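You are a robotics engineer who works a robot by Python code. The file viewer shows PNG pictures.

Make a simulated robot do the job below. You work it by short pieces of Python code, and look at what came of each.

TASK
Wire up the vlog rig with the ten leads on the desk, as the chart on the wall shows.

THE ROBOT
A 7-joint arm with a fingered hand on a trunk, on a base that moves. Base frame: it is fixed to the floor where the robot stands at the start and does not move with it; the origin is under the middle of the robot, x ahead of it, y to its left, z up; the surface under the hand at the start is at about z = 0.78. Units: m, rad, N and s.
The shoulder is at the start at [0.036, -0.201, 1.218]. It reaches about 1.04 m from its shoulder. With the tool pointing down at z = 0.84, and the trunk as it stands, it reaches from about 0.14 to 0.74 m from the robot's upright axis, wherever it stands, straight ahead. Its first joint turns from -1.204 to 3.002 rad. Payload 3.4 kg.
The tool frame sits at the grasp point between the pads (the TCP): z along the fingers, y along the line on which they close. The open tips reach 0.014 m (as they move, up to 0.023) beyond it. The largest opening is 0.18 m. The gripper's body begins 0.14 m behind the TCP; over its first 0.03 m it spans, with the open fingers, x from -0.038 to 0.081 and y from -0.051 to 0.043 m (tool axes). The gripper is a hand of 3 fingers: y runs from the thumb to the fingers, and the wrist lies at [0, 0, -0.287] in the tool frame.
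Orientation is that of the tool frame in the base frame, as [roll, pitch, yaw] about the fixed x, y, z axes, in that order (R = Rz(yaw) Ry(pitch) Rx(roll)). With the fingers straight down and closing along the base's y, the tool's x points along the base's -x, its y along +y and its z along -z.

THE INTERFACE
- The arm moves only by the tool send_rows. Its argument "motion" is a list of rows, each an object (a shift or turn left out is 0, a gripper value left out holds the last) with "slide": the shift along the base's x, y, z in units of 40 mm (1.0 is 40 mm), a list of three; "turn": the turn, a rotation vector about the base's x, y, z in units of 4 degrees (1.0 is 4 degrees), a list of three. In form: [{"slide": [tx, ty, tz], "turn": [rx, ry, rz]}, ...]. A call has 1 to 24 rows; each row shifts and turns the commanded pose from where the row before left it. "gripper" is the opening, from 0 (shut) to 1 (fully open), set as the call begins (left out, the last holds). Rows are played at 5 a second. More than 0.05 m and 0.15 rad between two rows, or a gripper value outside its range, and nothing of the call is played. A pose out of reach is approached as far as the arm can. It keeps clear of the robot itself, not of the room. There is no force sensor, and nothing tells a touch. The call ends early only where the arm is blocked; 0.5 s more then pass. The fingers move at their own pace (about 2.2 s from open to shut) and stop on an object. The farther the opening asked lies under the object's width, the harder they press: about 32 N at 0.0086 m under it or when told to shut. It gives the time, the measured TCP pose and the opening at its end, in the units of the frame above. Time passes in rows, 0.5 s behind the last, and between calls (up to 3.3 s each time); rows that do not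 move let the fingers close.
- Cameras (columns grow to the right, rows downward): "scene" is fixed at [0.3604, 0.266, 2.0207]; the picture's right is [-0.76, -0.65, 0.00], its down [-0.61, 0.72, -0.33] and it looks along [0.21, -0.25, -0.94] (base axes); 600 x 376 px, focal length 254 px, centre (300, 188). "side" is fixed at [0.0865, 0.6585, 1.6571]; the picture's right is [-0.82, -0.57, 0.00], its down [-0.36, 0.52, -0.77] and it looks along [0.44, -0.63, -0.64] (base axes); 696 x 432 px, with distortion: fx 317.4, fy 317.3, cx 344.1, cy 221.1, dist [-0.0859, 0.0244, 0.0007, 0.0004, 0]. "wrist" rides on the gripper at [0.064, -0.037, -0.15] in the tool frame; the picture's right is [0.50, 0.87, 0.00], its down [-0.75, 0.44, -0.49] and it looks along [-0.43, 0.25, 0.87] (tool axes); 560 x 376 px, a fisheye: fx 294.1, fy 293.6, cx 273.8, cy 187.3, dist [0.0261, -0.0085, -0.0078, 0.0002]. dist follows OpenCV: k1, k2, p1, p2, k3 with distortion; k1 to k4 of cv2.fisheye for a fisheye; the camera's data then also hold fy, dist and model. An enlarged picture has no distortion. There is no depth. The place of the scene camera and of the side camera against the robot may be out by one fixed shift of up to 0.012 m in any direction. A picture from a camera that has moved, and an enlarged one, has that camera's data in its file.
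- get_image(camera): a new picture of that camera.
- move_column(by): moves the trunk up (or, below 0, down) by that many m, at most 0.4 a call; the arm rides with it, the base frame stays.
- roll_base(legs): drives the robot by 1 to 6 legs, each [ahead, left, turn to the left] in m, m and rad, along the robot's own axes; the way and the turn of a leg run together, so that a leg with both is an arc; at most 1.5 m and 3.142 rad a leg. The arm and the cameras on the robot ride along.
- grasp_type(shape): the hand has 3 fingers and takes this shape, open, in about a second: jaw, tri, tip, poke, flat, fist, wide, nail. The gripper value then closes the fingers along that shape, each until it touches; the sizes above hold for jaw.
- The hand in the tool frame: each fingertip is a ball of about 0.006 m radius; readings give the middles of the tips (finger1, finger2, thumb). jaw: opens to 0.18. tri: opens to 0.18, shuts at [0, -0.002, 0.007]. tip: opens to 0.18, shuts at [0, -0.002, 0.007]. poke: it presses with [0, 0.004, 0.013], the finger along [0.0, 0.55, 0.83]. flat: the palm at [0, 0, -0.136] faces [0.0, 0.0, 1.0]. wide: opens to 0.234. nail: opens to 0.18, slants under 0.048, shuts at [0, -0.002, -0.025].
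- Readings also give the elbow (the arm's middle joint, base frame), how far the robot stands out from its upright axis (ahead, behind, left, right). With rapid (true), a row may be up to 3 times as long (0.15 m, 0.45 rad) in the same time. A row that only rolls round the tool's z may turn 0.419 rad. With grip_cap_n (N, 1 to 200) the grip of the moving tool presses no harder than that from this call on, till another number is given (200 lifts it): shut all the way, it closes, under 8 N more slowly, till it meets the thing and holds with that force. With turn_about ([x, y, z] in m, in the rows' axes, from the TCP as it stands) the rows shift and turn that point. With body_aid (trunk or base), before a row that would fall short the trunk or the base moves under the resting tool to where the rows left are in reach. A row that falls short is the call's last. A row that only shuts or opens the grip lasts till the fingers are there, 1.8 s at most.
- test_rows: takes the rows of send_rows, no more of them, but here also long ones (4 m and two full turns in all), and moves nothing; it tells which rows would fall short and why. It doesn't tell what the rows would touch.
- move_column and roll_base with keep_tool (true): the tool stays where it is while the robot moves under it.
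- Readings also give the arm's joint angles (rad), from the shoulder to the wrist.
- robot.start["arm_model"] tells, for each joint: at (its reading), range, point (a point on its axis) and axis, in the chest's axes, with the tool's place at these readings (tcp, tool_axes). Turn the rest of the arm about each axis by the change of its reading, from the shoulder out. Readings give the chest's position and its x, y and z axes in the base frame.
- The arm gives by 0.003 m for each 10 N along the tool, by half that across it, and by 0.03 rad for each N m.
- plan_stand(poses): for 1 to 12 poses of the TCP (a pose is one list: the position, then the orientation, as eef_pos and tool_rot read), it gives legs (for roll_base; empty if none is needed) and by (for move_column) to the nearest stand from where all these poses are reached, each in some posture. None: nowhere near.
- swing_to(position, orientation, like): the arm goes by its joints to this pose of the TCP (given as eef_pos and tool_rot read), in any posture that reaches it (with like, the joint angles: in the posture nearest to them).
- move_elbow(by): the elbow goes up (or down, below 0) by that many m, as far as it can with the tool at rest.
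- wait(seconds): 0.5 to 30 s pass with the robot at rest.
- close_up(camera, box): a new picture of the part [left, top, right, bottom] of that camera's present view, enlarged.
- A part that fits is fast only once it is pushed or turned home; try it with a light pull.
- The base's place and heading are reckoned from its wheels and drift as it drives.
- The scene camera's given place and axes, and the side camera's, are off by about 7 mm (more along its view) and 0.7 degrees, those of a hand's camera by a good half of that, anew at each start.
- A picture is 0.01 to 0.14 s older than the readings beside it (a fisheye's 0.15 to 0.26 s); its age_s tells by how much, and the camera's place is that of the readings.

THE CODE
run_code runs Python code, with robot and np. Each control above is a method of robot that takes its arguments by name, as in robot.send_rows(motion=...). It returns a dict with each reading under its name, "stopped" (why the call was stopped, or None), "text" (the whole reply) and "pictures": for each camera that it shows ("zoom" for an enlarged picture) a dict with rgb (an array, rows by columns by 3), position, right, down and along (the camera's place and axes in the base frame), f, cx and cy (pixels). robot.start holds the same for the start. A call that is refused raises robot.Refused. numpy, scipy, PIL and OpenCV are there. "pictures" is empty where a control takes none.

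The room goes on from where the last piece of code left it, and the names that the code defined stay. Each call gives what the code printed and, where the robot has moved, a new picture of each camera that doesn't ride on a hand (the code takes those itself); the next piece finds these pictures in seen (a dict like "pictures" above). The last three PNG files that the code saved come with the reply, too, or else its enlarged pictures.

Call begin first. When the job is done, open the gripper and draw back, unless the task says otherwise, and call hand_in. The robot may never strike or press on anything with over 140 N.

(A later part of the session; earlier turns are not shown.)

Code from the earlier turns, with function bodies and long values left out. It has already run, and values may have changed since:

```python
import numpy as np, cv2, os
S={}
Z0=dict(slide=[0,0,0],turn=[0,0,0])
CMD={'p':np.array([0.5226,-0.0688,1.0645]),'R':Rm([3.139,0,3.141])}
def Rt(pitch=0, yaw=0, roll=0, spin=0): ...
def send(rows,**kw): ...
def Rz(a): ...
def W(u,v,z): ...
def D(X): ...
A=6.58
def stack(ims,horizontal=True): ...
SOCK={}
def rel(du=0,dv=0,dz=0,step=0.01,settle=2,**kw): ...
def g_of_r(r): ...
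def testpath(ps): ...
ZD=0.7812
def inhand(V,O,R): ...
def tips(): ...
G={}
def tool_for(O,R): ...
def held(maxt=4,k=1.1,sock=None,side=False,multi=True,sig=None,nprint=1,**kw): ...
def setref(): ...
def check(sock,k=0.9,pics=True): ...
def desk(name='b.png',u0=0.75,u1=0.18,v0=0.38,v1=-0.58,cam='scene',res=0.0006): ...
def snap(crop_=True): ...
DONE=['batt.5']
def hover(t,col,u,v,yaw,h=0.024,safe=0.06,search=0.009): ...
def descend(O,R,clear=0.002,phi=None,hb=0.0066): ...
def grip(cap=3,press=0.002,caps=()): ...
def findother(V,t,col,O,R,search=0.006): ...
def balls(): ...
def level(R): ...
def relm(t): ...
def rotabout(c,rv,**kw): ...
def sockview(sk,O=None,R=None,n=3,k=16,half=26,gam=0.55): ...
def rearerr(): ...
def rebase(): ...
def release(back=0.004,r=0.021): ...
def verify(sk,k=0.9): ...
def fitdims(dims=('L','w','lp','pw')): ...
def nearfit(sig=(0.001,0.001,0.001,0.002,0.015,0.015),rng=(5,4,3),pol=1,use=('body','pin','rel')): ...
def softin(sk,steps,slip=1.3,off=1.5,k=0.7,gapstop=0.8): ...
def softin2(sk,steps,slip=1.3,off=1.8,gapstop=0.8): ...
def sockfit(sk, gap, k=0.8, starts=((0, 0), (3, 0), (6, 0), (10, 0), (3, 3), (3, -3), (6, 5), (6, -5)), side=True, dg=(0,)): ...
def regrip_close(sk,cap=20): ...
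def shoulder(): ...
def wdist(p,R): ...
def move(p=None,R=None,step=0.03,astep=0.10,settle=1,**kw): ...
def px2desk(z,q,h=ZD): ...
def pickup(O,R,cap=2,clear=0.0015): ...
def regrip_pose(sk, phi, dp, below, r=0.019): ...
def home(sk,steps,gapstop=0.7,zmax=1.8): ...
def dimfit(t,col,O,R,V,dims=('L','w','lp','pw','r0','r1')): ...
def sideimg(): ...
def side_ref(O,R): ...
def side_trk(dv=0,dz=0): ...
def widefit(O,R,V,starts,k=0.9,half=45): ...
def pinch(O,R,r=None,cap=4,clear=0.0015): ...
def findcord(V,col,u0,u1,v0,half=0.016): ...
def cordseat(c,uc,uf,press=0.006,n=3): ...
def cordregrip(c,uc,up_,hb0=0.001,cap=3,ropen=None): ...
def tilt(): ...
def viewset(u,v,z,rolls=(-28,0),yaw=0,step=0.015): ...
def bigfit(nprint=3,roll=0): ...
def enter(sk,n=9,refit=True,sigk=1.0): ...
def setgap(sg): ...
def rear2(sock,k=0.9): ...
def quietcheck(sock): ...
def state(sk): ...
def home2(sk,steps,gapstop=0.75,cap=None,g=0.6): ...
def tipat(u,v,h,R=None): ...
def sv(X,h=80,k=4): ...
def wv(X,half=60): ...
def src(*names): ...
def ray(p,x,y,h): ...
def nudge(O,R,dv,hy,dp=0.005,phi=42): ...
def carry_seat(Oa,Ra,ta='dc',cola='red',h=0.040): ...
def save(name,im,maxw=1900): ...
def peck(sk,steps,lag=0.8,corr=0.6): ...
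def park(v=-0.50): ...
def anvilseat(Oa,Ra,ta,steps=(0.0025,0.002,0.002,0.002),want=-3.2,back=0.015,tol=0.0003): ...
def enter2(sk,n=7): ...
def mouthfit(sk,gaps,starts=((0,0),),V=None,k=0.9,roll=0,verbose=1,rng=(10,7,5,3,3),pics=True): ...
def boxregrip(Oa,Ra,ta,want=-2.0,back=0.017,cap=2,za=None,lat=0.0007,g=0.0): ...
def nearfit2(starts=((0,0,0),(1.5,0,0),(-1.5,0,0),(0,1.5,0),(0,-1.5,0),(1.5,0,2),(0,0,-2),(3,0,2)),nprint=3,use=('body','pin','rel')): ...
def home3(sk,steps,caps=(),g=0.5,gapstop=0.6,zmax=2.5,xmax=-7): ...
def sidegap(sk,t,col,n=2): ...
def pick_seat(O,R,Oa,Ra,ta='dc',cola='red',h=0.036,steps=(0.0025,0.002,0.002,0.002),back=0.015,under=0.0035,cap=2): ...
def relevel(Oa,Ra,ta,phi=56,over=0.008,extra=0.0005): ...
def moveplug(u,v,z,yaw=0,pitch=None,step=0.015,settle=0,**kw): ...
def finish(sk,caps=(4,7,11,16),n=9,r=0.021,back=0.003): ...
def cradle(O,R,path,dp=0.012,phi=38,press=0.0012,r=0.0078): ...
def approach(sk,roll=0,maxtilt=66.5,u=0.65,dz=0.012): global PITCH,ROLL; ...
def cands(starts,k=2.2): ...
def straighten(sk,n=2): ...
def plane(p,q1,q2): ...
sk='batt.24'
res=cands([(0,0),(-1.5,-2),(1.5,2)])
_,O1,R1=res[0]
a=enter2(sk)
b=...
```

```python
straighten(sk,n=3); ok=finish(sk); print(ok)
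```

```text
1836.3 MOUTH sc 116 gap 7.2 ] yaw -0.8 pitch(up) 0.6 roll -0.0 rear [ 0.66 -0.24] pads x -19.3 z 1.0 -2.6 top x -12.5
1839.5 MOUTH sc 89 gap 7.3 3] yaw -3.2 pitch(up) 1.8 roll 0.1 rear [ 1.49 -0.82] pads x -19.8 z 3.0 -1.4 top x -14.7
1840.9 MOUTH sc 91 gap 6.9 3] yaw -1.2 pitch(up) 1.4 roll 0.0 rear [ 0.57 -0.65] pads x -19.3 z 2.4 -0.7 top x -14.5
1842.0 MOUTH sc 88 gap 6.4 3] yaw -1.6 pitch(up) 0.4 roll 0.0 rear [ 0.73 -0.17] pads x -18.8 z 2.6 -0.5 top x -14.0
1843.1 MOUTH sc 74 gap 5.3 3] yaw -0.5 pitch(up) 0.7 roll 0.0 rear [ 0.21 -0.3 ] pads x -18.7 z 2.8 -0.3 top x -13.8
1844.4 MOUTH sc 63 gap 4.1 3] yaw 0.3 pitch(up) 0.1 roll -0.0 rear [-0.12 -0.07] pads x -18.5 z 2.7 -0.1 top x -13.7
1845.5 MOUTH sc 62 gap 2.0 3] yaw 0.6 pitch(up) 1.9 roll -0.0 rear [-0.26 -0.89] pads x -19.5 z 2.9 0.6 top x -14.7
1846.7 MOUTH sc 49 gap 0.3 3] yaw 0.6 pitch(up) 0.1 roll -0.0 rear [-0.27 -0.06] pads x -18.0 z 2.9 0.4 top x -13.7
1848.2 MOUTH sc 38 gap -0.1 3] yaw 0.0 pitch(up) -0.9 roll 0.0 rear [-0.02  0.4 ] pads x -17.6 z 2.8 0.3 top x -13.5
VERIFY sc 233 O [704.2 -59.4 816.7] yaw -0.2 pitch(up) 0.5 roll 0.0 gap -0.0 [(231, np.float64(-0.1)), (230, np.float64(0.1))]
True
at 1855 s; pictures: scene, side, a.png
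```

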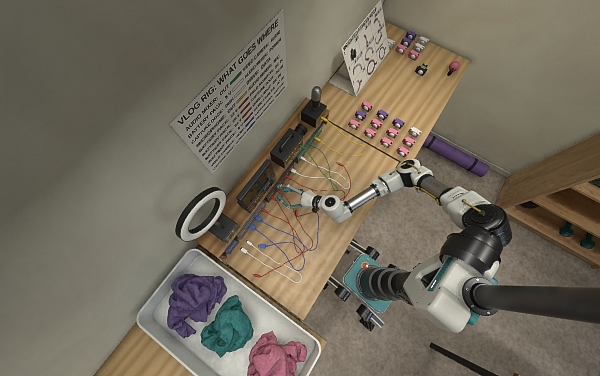

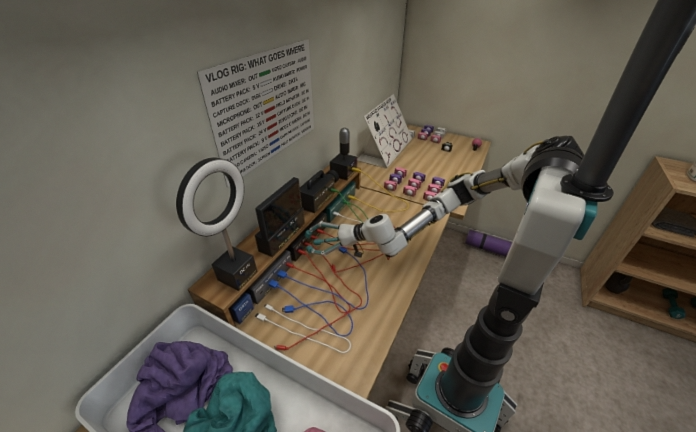

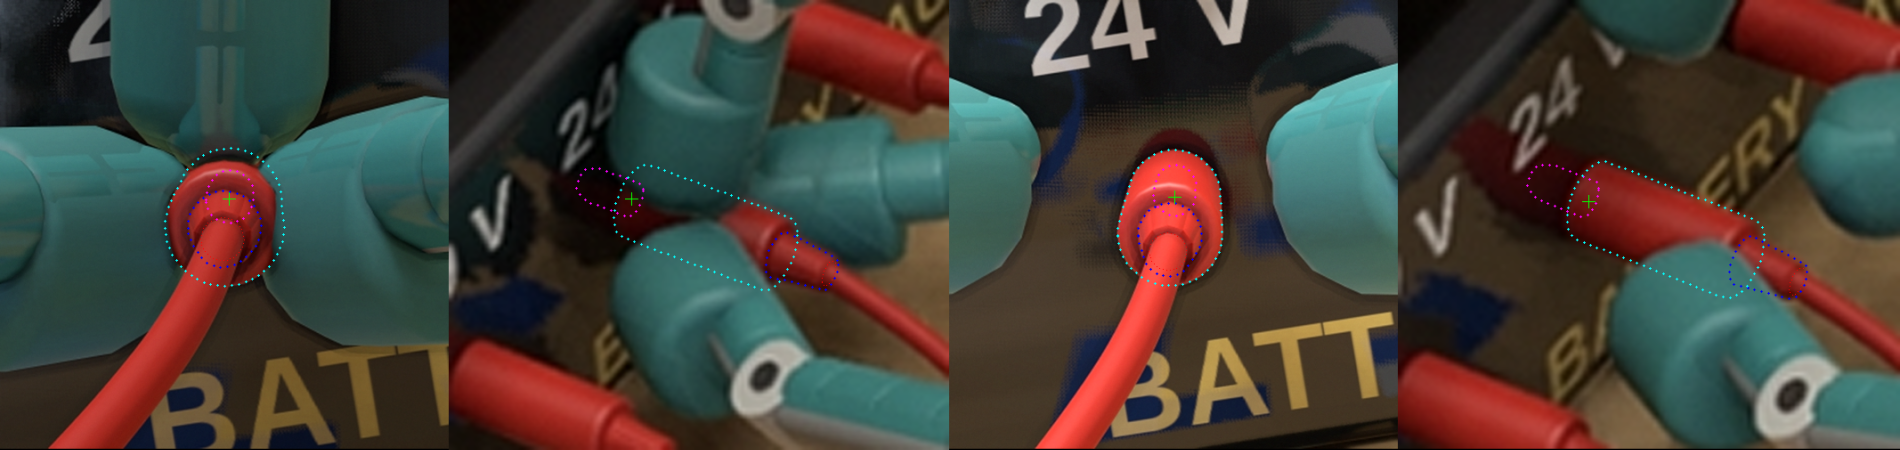

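```python
DONE.append(sk); ROLL=0; PITCH=0; park(); r=sidegap(sk,'dc','red'); desk('b.png',v1=-0.45,res=0.0005)
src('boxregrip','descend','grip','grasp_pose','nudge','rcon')
```

```text
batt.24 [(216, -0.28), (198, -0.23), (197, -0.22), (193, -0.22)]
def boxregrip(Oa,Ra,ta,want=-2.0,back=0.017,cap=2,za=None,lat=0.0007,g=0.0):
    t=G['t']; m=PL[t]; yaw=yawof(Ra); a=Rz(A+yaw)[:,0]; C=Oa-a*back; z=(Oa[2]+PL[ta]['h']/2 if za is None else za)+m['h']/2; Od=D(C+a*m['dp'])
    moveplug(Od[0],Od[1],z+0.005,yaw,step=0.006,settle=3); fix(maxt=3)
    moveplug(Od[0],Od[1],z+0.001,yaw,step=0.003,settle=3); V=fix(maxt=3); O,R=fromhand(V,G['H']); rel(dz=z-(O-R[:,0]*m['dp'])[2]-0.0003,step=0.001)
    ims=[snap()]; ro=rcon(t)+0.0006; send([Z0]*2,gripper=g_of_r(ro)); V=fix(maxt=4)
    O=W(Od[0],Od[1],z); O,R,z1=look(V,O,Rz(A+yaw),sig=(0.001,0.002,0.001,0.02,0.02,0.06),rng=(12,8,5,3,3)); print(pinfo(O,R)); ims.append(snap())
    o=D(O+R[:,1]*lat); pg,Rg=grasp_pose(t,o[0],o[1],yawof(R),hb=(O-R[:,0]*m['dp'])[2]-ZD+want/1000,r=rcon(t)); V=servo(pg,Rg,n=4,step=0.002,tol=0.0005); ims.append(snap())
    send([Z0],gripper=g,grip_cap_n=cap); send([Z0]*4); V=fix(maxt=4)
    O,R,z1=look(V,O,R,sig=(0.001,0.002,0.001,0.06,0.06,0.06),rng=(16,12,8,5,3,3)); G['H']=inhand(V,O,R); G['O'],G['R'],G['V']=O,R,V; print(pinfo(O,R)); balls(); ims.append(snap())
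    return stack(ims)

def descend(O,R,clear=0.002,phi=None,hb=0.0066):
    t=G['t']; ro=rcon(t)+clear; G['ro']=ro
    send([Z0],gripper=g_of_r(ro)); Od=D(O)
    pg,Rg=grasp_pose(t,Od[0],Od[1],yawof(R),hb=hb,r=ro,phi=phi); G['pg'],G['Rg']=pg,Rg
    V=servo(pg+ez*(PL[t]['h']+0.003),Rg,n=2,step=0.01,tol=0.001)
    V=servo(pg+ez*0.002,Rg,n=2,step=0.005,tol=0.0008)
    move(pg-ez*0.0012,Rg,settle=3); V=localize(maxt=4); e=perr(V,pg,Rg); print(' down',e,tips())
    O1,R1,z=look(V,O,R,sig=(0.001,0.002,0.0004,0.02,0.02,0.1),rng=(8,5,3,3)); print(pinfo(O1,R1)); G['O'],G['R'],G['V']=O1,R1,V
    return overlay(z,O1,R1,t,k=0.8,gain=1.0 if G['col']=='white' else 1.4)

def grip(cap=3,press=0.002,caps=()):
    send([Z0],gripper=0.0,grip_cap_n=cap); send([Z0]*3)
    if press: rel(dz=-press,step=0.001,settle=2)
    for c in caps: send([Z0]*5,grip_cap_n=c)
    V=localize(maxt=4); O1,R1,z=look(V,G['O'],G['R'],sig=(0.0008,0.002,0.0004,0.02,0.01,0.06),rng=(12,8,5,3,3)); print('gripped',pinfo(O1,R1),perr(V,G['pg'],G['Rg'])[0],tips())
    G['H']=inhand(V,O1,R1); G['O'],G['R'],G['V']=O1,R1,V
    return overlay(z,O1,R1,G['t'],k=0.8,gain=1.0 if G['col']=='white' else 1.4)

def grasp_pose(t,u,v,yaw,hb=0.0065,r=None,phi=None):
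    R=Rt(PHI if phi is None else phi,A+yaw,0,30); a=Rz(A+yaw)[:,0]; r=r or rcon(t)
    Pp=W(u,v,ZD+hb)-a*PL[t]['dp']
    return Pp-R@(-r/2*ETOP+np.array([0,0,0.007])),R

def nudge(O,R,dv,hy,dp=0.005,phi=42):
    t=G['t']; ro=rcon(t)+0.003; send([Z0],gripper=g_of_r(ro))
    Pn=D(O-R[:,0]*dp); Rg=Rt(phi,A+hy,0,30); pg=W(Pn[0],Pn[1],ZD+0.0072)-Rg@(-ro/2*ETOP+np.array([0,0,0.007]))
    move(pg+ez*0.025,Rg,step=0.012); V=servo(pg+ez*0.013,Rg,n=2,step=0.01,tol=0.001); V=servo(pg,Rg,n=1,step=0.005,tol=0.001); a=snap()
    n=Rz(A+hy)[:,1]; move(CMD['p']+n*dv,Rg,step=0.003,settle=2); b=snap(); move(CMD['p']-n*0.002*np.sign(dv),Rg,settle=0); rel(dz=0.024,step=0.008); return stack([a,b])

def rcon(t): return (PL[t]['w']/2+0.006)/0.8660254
at 1862 s; pictures: scene, side, b.png
```

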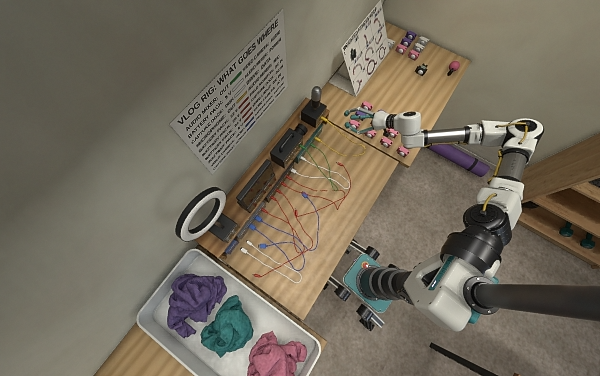

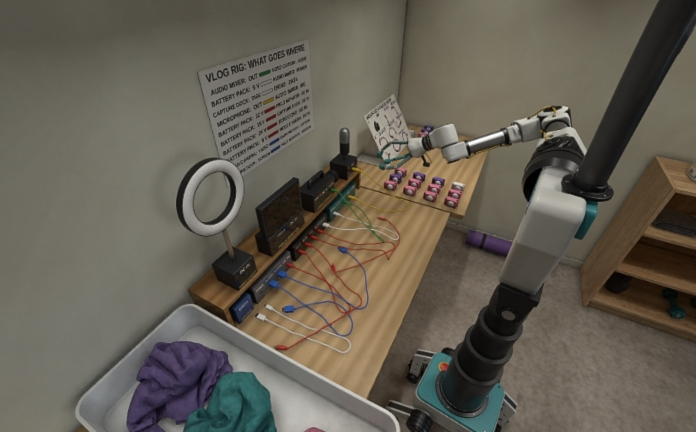

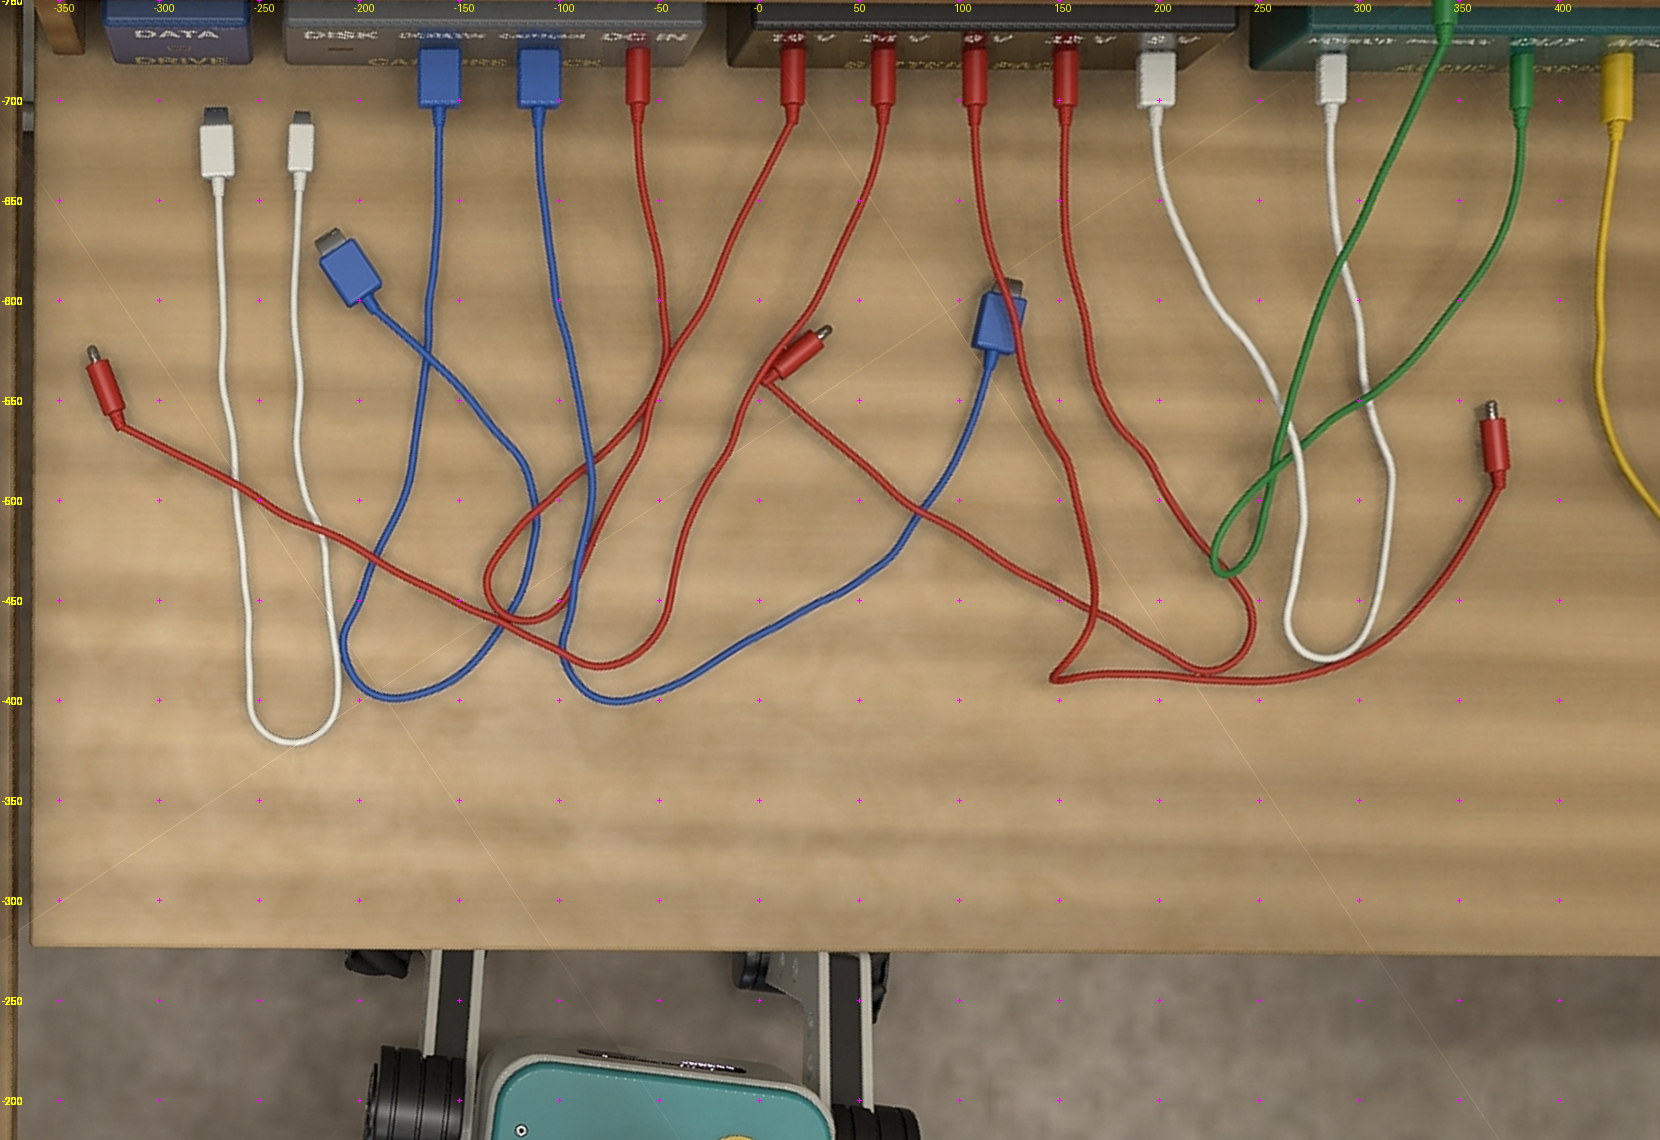

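```python
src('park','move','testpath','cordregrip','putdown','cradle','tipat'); print(D(CMD['p']),S['joints'] if 'joints' in S else S.keys())
```

```text
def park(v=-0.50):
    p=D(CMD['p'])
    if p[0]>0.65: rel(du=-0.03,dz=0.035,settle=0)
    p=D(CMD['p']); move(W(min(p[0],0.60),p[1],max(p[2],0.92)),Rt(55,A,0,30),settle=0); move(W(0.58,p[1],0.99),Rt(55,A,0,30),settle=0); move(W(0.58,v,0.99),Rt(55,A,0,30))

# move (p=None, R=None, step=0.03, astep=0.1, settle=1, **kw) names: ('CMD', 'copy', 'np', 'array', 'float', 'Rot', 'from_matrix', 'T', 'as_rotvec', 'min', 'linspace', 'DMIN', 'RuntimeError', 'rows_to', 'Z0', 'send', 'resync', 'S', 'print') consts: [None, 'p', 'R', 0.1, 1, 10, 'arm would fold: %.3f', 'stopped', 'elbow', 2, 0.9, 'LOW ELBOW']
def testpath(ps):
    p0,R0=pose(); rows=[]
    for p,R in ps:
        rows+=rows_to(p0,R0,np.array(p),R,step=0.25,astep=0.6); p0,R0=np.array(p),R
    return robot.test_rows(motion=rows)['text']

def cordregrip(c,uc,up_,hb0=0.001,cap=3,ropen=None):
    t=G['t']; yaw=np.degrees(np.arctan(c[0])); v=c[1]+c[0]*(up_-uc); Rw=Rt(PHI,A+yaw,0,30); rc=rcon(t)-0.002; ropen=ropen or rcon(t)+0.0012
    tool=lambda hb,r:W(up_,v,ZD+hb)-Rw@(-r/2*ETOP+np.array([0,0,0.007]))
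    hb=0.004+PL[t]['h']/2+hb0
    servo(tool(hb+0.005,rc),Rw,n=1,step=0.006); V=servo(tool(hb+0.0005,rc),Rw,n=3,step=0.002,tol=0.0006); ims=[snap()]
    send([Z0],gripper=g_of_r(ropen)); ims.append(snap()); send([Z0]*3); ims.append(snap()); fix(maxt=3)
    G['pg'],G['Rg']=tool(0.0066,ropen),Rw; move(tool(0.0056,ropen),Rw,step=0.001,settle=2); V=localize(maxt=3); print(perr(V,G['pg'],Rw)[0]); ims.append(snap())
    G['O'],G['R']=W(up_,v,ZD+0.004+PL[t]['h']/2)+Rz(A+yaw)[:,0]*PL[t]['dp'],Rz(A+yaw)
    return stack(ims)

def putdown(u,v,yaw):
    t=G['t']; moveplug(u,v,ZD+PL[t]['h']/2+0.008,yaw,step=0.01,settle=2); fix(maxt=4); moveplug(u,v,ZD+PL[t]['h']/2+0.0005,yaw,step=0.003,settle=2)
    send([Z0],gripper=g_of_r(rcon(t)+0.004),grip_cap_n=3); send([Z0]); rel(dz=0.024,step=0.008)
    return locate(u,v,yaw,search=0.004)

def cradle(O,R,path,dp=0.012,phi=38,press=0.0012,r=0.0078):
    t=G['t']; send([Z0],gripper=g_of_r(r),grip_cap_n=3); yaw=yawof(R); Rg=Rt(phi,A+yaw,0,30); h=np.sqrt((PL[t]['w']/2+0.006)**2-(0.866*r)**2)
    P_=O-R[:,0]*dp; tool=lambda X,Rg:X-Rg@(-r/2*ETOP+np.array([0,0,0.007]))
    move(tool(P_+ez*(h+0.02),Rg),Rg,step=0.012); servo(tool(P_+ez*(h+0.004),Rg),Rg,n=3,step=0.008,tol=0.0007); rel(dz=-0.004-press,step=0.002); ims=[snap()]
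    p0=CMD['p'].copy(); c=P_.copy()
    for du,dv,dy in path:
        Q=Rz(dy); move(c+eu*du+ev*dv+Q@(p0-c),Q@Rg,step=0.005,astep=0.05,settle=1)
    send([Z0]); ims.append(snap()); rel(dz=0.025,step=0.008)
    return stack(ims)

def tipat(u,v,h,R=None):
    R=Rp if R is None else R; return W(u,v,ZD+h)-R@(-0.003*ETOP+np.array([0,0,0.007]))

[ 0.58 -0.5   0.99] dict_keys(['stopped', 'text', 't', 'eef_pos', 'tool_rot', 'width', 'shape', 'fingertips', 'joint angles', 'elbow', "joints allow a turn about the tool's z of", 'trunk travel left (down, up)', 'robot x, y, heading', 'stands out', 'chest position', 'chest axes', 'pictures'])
at 1862 s; pictures: none, as the robot has not moved
```

```python
def unpark(u,v,yaw=0,z=0.93):
    move(W(0.58,v if v>-0.15 else v,0.99),Rt(55,A,0,30),settle=0); move(W(u,v,z),Rt(55,A+yaw,0,30),settle=0)
unpark(0.59,0.19,30); sk='mon.VIDEO'
r=hover('hdmi','blue',0.613,0.202,36); O,R=r[0],r[1]; save('a.png',r[2])
```

```text
coarse [610.4 204.3  34.9] -0.89
 fit 0body:223/229 0rel:32/40 sd [0.19 0.15 0.08 0.16 0.12 0.13]
O [612.  205.  786.2] yaw 33.6 pitch(up) -0.5 roll -0.1
at 1872 s; pictures: scene, side, a.png
```

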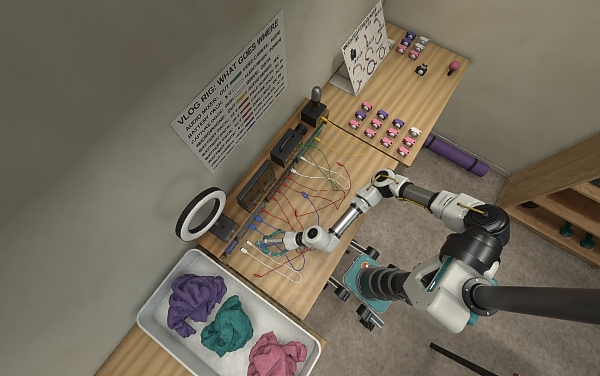

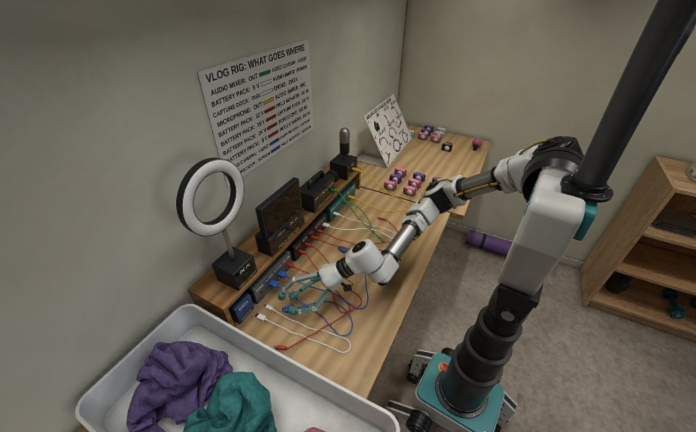

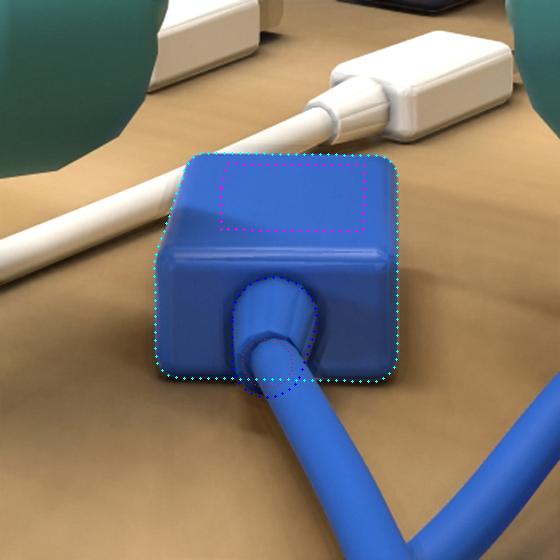

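```python
a=descend(O+R[:,1]*0.0006,level(R),clear=0.0012,hb=0.0062); b=grip(cap=2,press=0); balls()
rel(dz=0.003,step=0.001,settle=0); rel(dz=0.018,step=0.004,settle=2); c=held(side=True,k=0.8); balls(); save('a.png',stack([a,b,c]))
```

```text
servo [ 0.54 -0.11 -0.26] [ 0.05 -0.22  0.36] 54
 servo [0.1  0.54 0.1 ] [ 0.14 -0.14 -0.15] 52
 down (array([ 0.32, -0.96, -0.  ]), array([-0.48, -0.04, -0.13])) [20.8 19.6 20.1]
 fit 0body:51/53 0rel:6/10 sd [0.84 0.87 0.18 0.35 0.33 1.41]
O [611.9 206.3 786.5] yaw 34.2 pitch(up) -0.6 roll -2.0
 fit 0body:98/105 0rel:36/43 sd [0.36 0.26 0.07 0.33 0.17 0.25]
gripped O [611.9 210.1 786.1] yaw 43.9 pitch(up) -1.0 roll -0.1 [-0.03 -1.06 -0.73] [19.   3.8 17.4]
balls in plug frame [[-21.2, 16.3, 1.5], [-17.8, -2.3, 11.8], [-26.8, -15.1, 1.0]]
1880.8 sc 410 O [613.2 208.4 803. ] yaw 38.3 pitch(up) -4.2 roll -0.8 [18.   2.5 17.4] n 50
balls in plug frame [[-21.3, 15.8, 2.2], [-18.4, -1.3, 11.8], [-25.0, -15.0, 1.6]]
at 1881 s; pictures: scene, side, a.png
```

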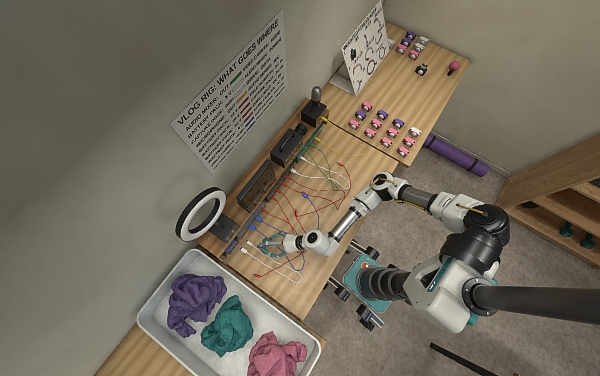

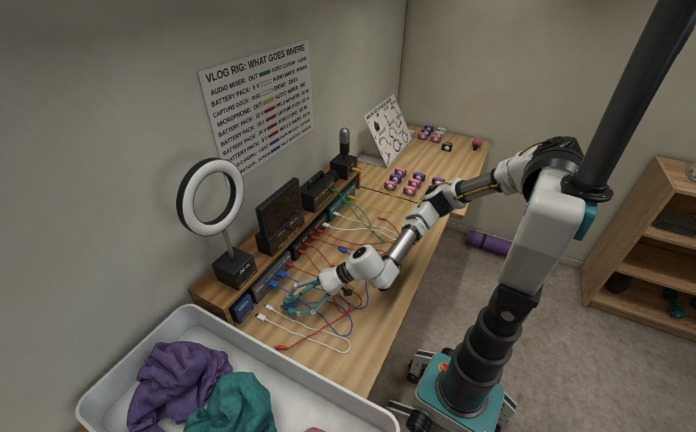

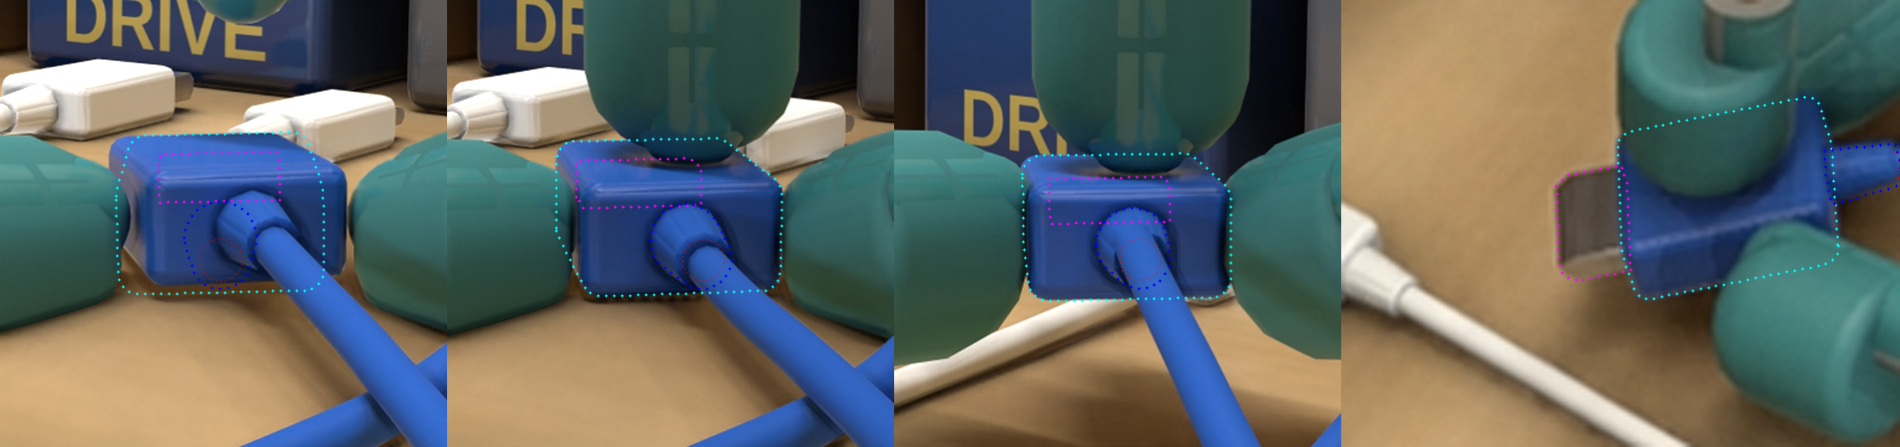

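```python
print(testpath([tool_for(W(0.68,0.275,ZD+0.015),Rz(A+28))]))
moveplug(0.640,0.240,ZD+0.028,36,step=0.006,settle=1); print(tips())
moveplug(0.660,0.262,ZD+0.034,32,step=0.006,settle=3); print(tips())
c=held(side=True,k=0.8); balls()
Oa,Ra,a=findother(G['V'],'usba','white',W(0.675,0.266,ZD+0.0037),Rz(A),search=0.006); save('a.png',stack([c,cv2.resize(a,None,fx=0.8,fy=0.8)]))
```

```text
every row is in reach
fingertips at the last pose, as now bent (base frame): [[0.617, 0.352, 0.798], [0.629, 0.34, 0.807], [0.632, 0.325, 0.797]]
[18.   2.5 17.4]
[18.   2.5 17.4]
1884.7 sc 388 O [658.7 260.7 816. ] yaw 32.9 pitch(up) 0.3 roll 0.5 [18.   2.5 17.4] n 40
balls in plug frame [[-20.5, 15.6, 1.9], [-17.7, -1.4, 11.5], [-24.5, -15.1, 1.5]]
 coarse [671.6 264.1   3.5] -0.73
 fit 0body:83/101 0rel:17/19 sd [0.76 0.42 0.23 0.44 0.21 0.43]
O [671.9 263.6 785.5] yaw 1.8 pitch(up) 0.3 roll -1.4
at 1885 s; pictures: scene, side, a.png
```

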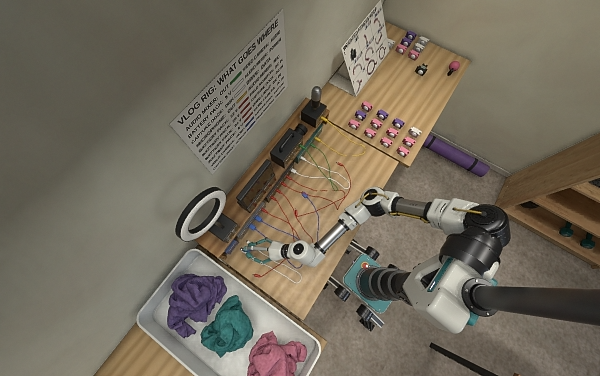

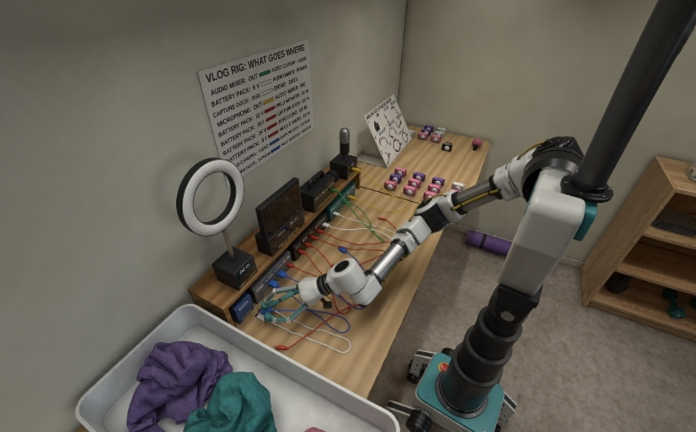

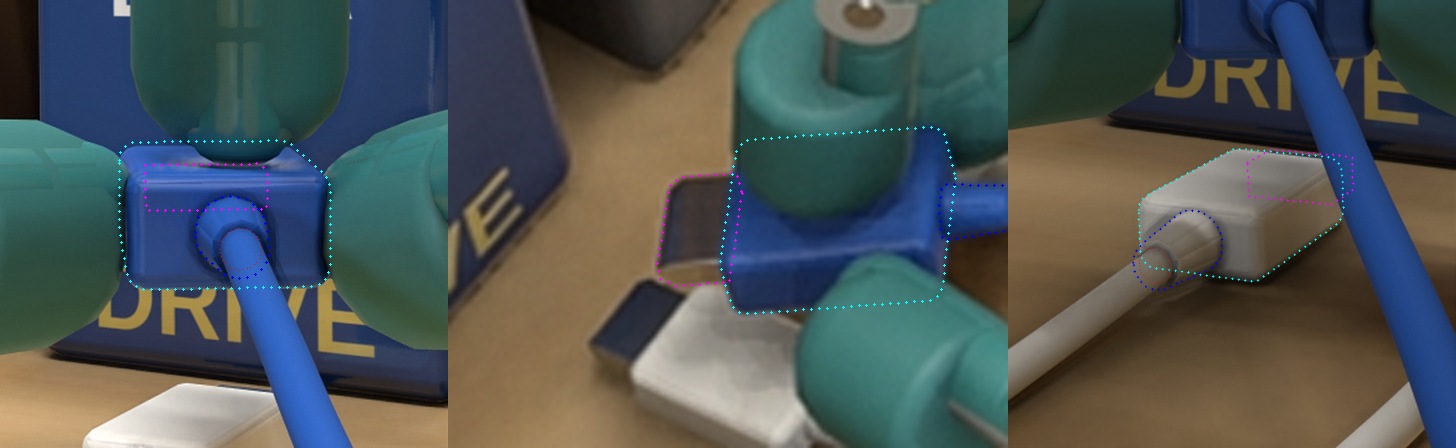

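```python
Cc=Oa-Ra[:,0]*0.01285; Rf=Rz(A+31); Of=Cc+Rf[:,0]*0.0165; Of[2]=ZD+0.0040
a=boxregrip(Of,Rf,'usba',want=-2.6,back=0.019,g=g_of_r(0.015)); save('a.png',a); print(tips())
```

```text
1888.2 sides [18.  17.4] top 2.4 z [8.  6.7 7.2] 0.0169
 fit 0body:73/83 0rel:41/43 sd [0.38 0.22 0.07 0.35 0.14 0.16]
O [676.2 272.9 795. ] yaw 29.6 pitch(up) -0.2 roll -0.1
1889.6 sides [20.1 19.9] top 19.6 z [6.5 6.8 6.9] 0.0283
 servo [-0.25  0.27  0.12] [ 0.22 -0.18 -0.27] 26
1890.9 sides [19.1 19.9] top 19.6 z [6.6 6.8 6.9] 0.0283
 fit 0body:108/111 0rel:39/44 sd [0.39 0.21 0.07 0.2  0.12 0.22]
O [675.4 273.6 795.2] yaw 31.9 pitch(up) -1.4 roll 0.7
balls in plug frame [[-20.2, 16.6, -3.7], [-6.9, -0.2, 16.4], [-21.3, -15.1, -3.9]]
1892.5 sides [18.2 18.5] top 15.2 z [6.5 7.1 6.9] 0.022
[18.2 15.3 18.5]
at 1893 s; pictures: scene, side, a.png
```

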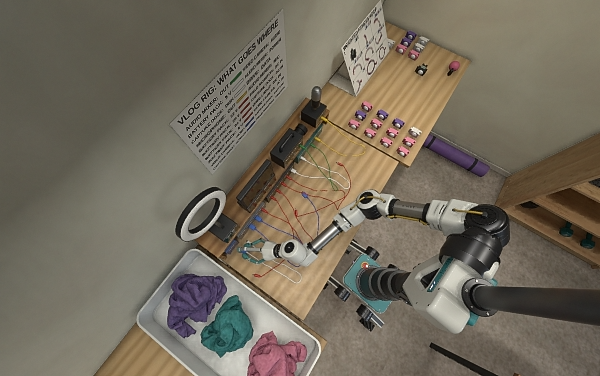

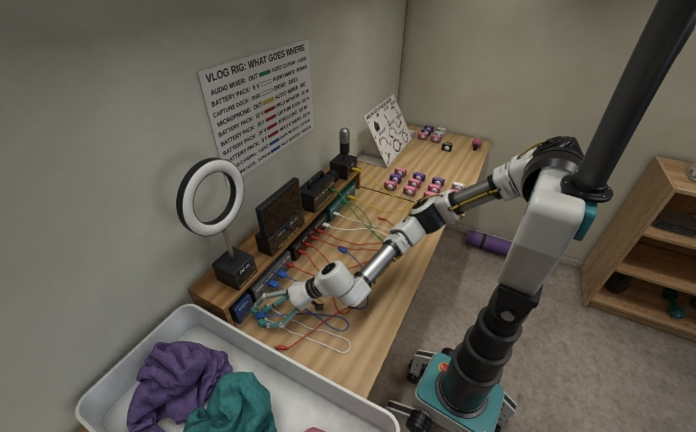

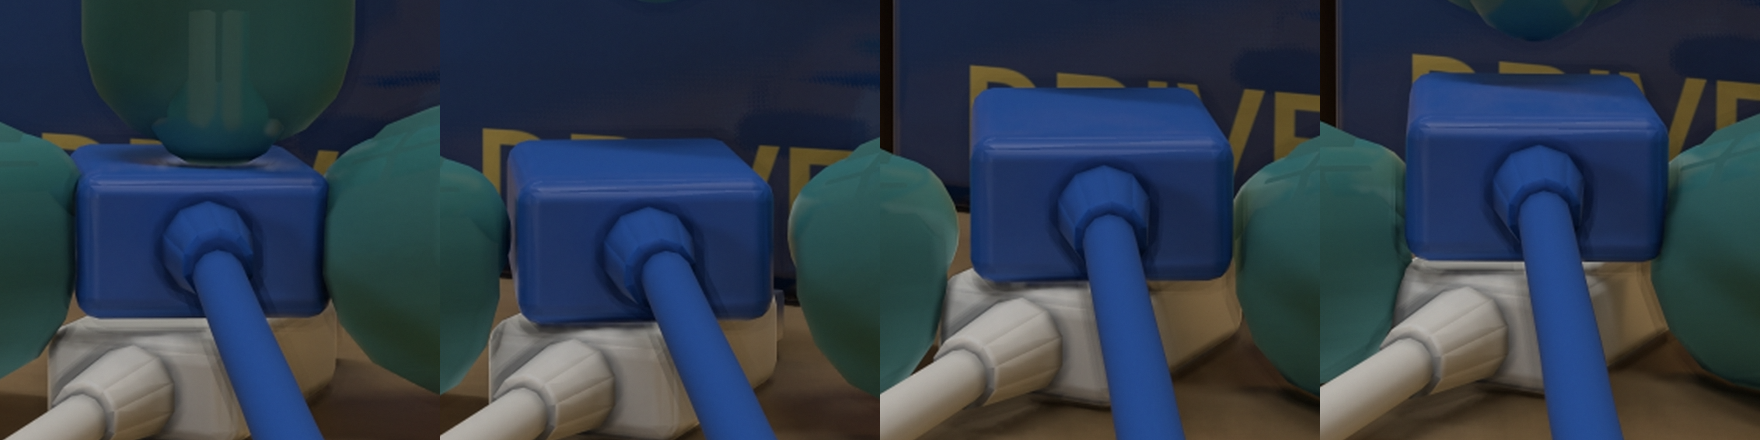

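```python
for c in (3,5): send([Z0]*3,grip_cap_n=c)
ims=[snap()]
for c in (4,5): send([Z0]*3,gripper=0.0,grip_cap_n=c)
ims.append(snap()); rel(dz=0.003,step=0.001,settle=2); ims.append(snap()); rel(dz=0.008,step=0.002,settle=2); ims.append(snap()); save('a.png',stack(ims))
c=held(side=True,k=0.9); balls(); save('b.png',c)
```

```text
1894.4 sides [17.6 15.4] top 8.0 z [8.1 4.9 7.4] 0.0201
1896.0 sides [17.6 16.7] top 7.9 z [8.1 5.3 7.3] 0.0185
1897.1 sides [17.  16.7] top 7.9 z [6.7 5.3 7.3] 0.0186
1898.6 sides [16.9 16.7] top 7.9 z [7.6 5.3 7.3] 0.0185
1898.6 sc 259 O [676.  273.4 806.8] yaw 30.8 pitch(up) -2.8 roll -0.1 [16.9  7.9 16.7] n 35
balls in plug frame [[-20.1, 15.0, -4.5], [-13.1, 1.2, 11.3], [-20.4, -13.6, -3.6]]
at 1899 s; pictures: scene, side, a.png, b.png
```

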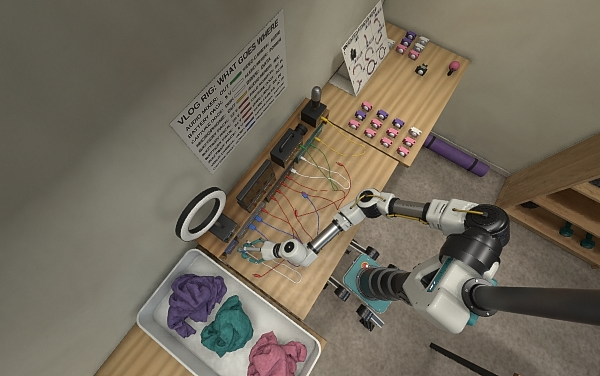

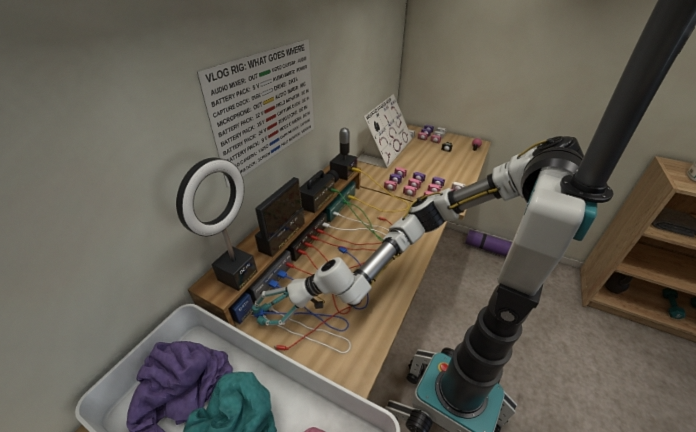

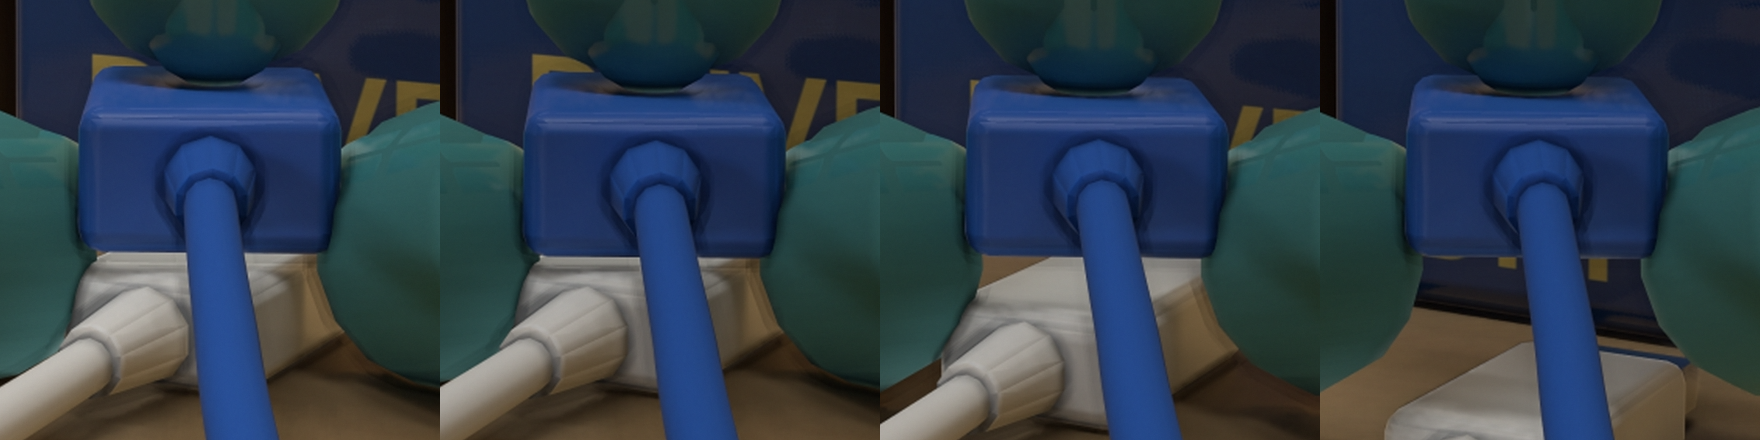

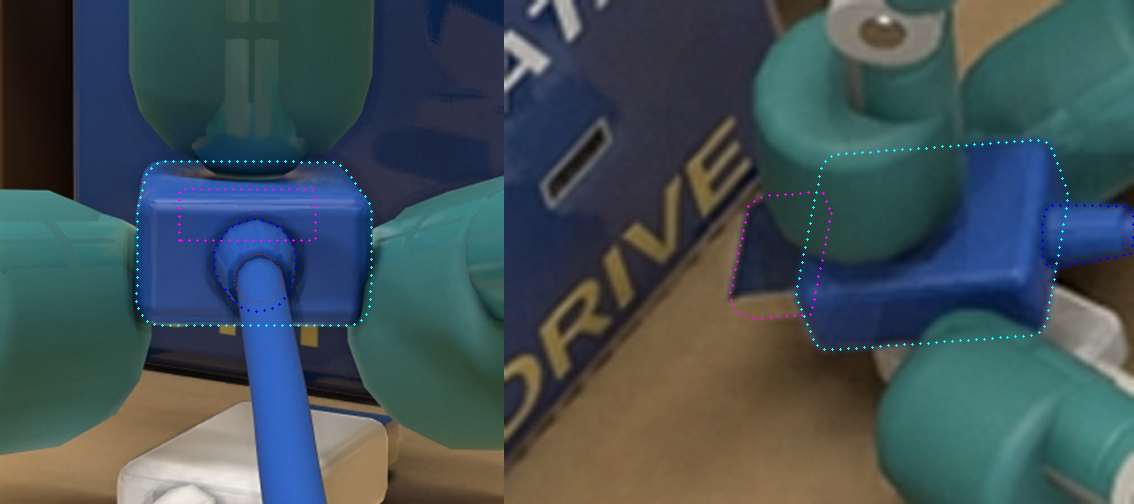

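```python
send([Z0]*3,grip_cap_n=7); send([Z0]*2,grip_cap_n=5)
moveplug(0.655,0.255,0.83,30,step=0.008); moveplug(0.63,0.19,0.86,25,step=0.012,settle=1); print(tips())
viewset(0.62,0.12,0.875,yaw=22,rolls=(-30,0)); save('a.png',bigfit()); desk('b.png',v1=-0.25,res=0.0005)
```

```text
[16.7  8.4 17. ]
n [71, 76]
 fit 0body:23/33 0rel:38/48 1body:34/34 1pin:39/39 2body:30/30 2pin:37/37 sd [0.08 0.1  0.09 0.4  0.21 0.26]
sc 587 O [620.1 119.6 873.8] yaw 20.1 pitch(up) -1.6 roll -0.6
sc 577 O [620.1 119.6 873.8] yaw 20.0 pitch(up) -2.0 roll -0.1
sc 571 O [620.1 119.6 873.9] yaw 20.2 pitch(up) -1.7 roll 0.1
balls in plug frame [[-20.5, 15.9, -2.1], [-14.3, 0.8, 11.5], [-20.1, -13.9, -3.4]]
tilt 59.2
at 1910 s; pictures: scene, side, a.png, b.png
```

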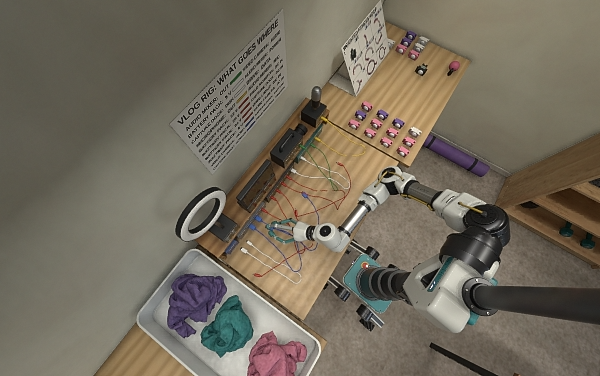

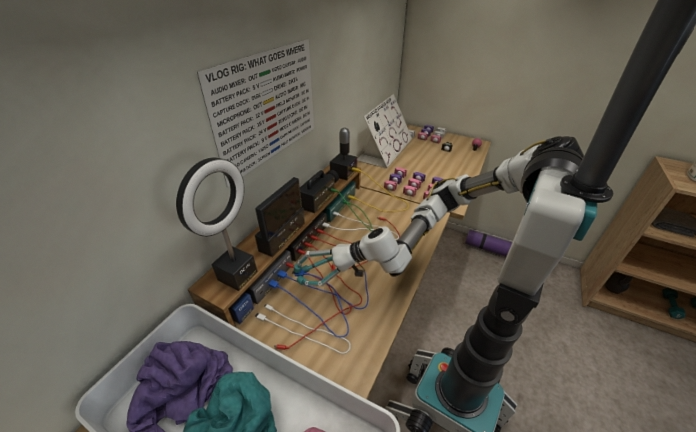

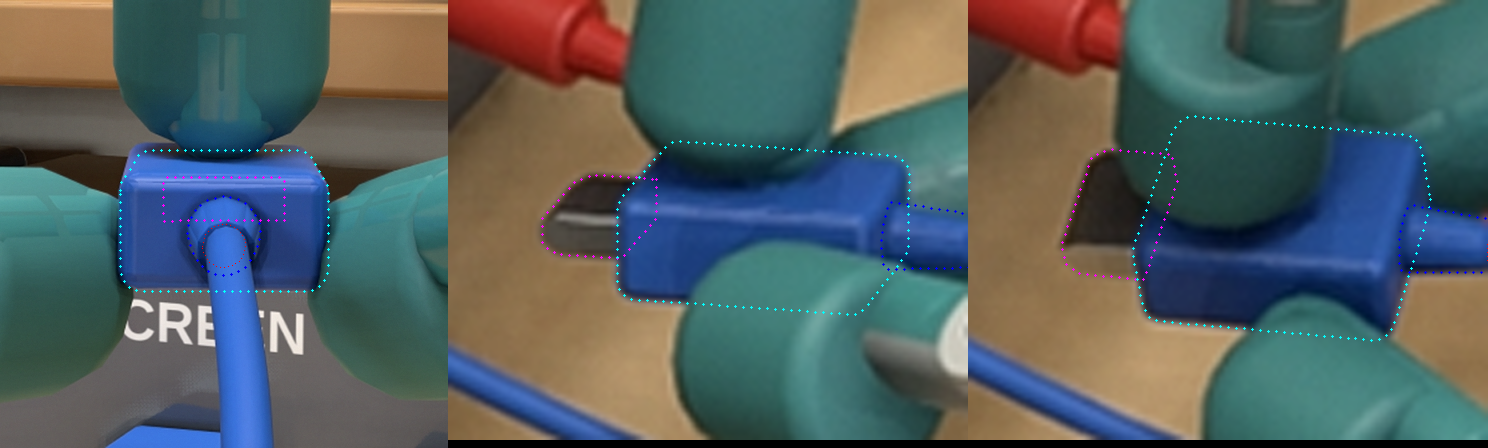

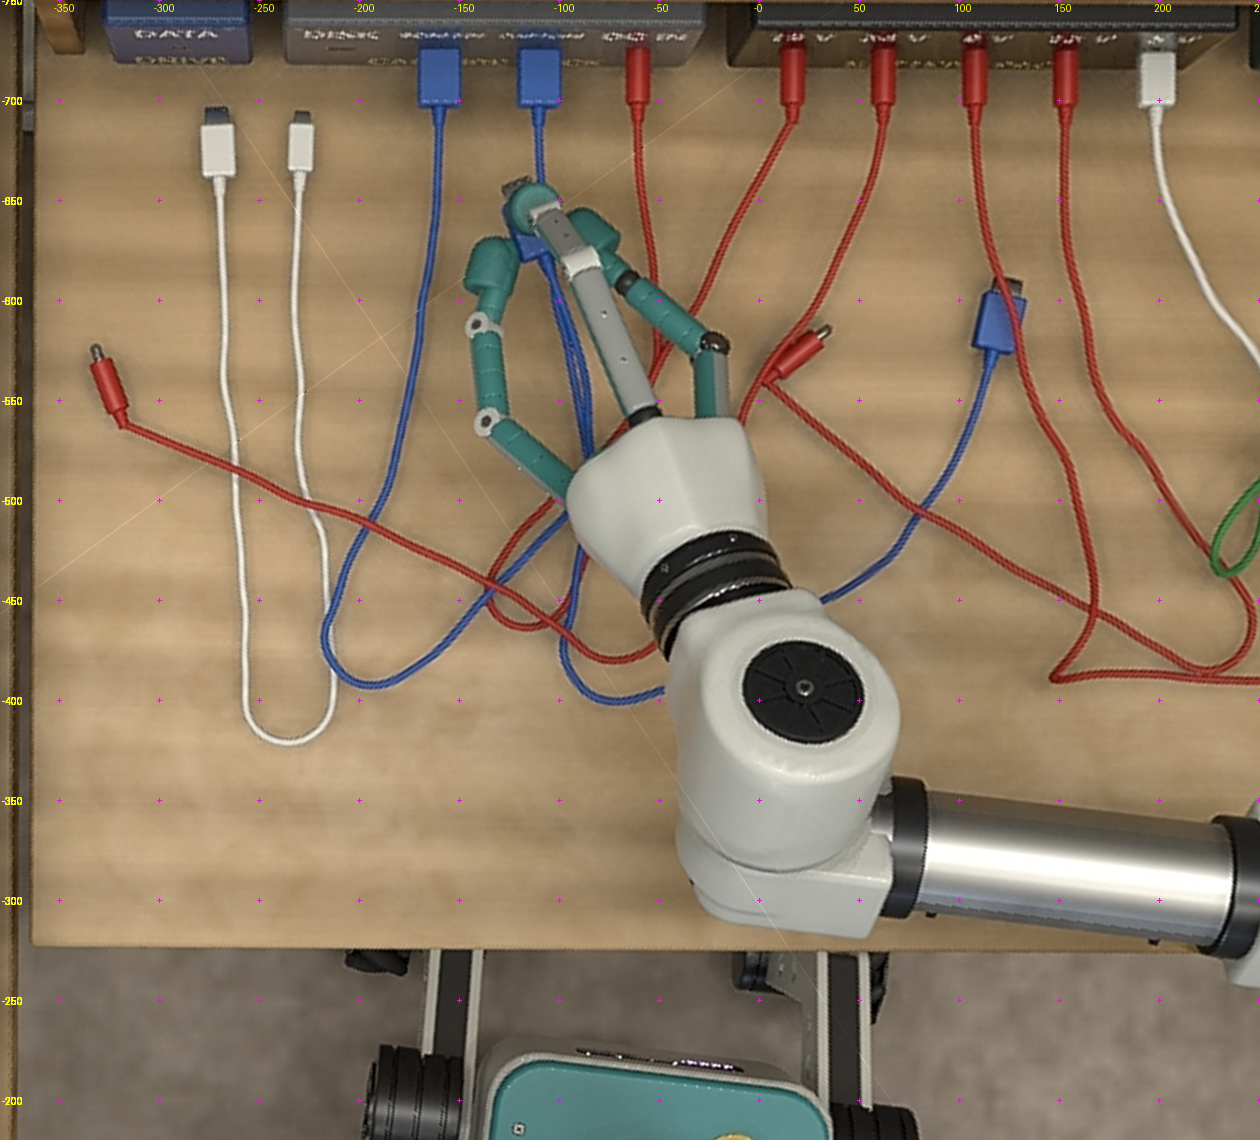

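```python
print(testpath([tool_for(W(0.65,0.0516,0.935),Rz(A)),tool_for(W(0.715,0.0516,0.931),Rz(A))]))
moveplug(0.63,0.09,0.915,10,step=0.012); moveplug(0.655,SOCK[sk][1],SOCK[sk][2]+0.004,0,step=0.01,settle=3); im=check(sk); save('a.png',im)
z=robot.close_up(camera='side',box=[230,160,350,290]); save('b.png',z['pictures']['zoom']['rgb'])
save('c.png',robot.get_image(camera='wrist')['pictures']['wrist']['rgb'][::-1,::-1])
```

```text
every row is in reach
fingertips at the last pose, as now bent (base frame): [[0.682, 0.147, 0.928], [0.691, 0.133, 0.943], [0.686, 0.117, 0.927]]
1913.0 tip [-49.42   0.95   2.98] gap 58.3 ypr 0.4 -0.1 0.1 rear shift left -0.07 up -0.25 (0.96) [16.8  7.4 17. ] n 103
at 1913 s; pictures: scene, side, a.png, b.png, c.png
```

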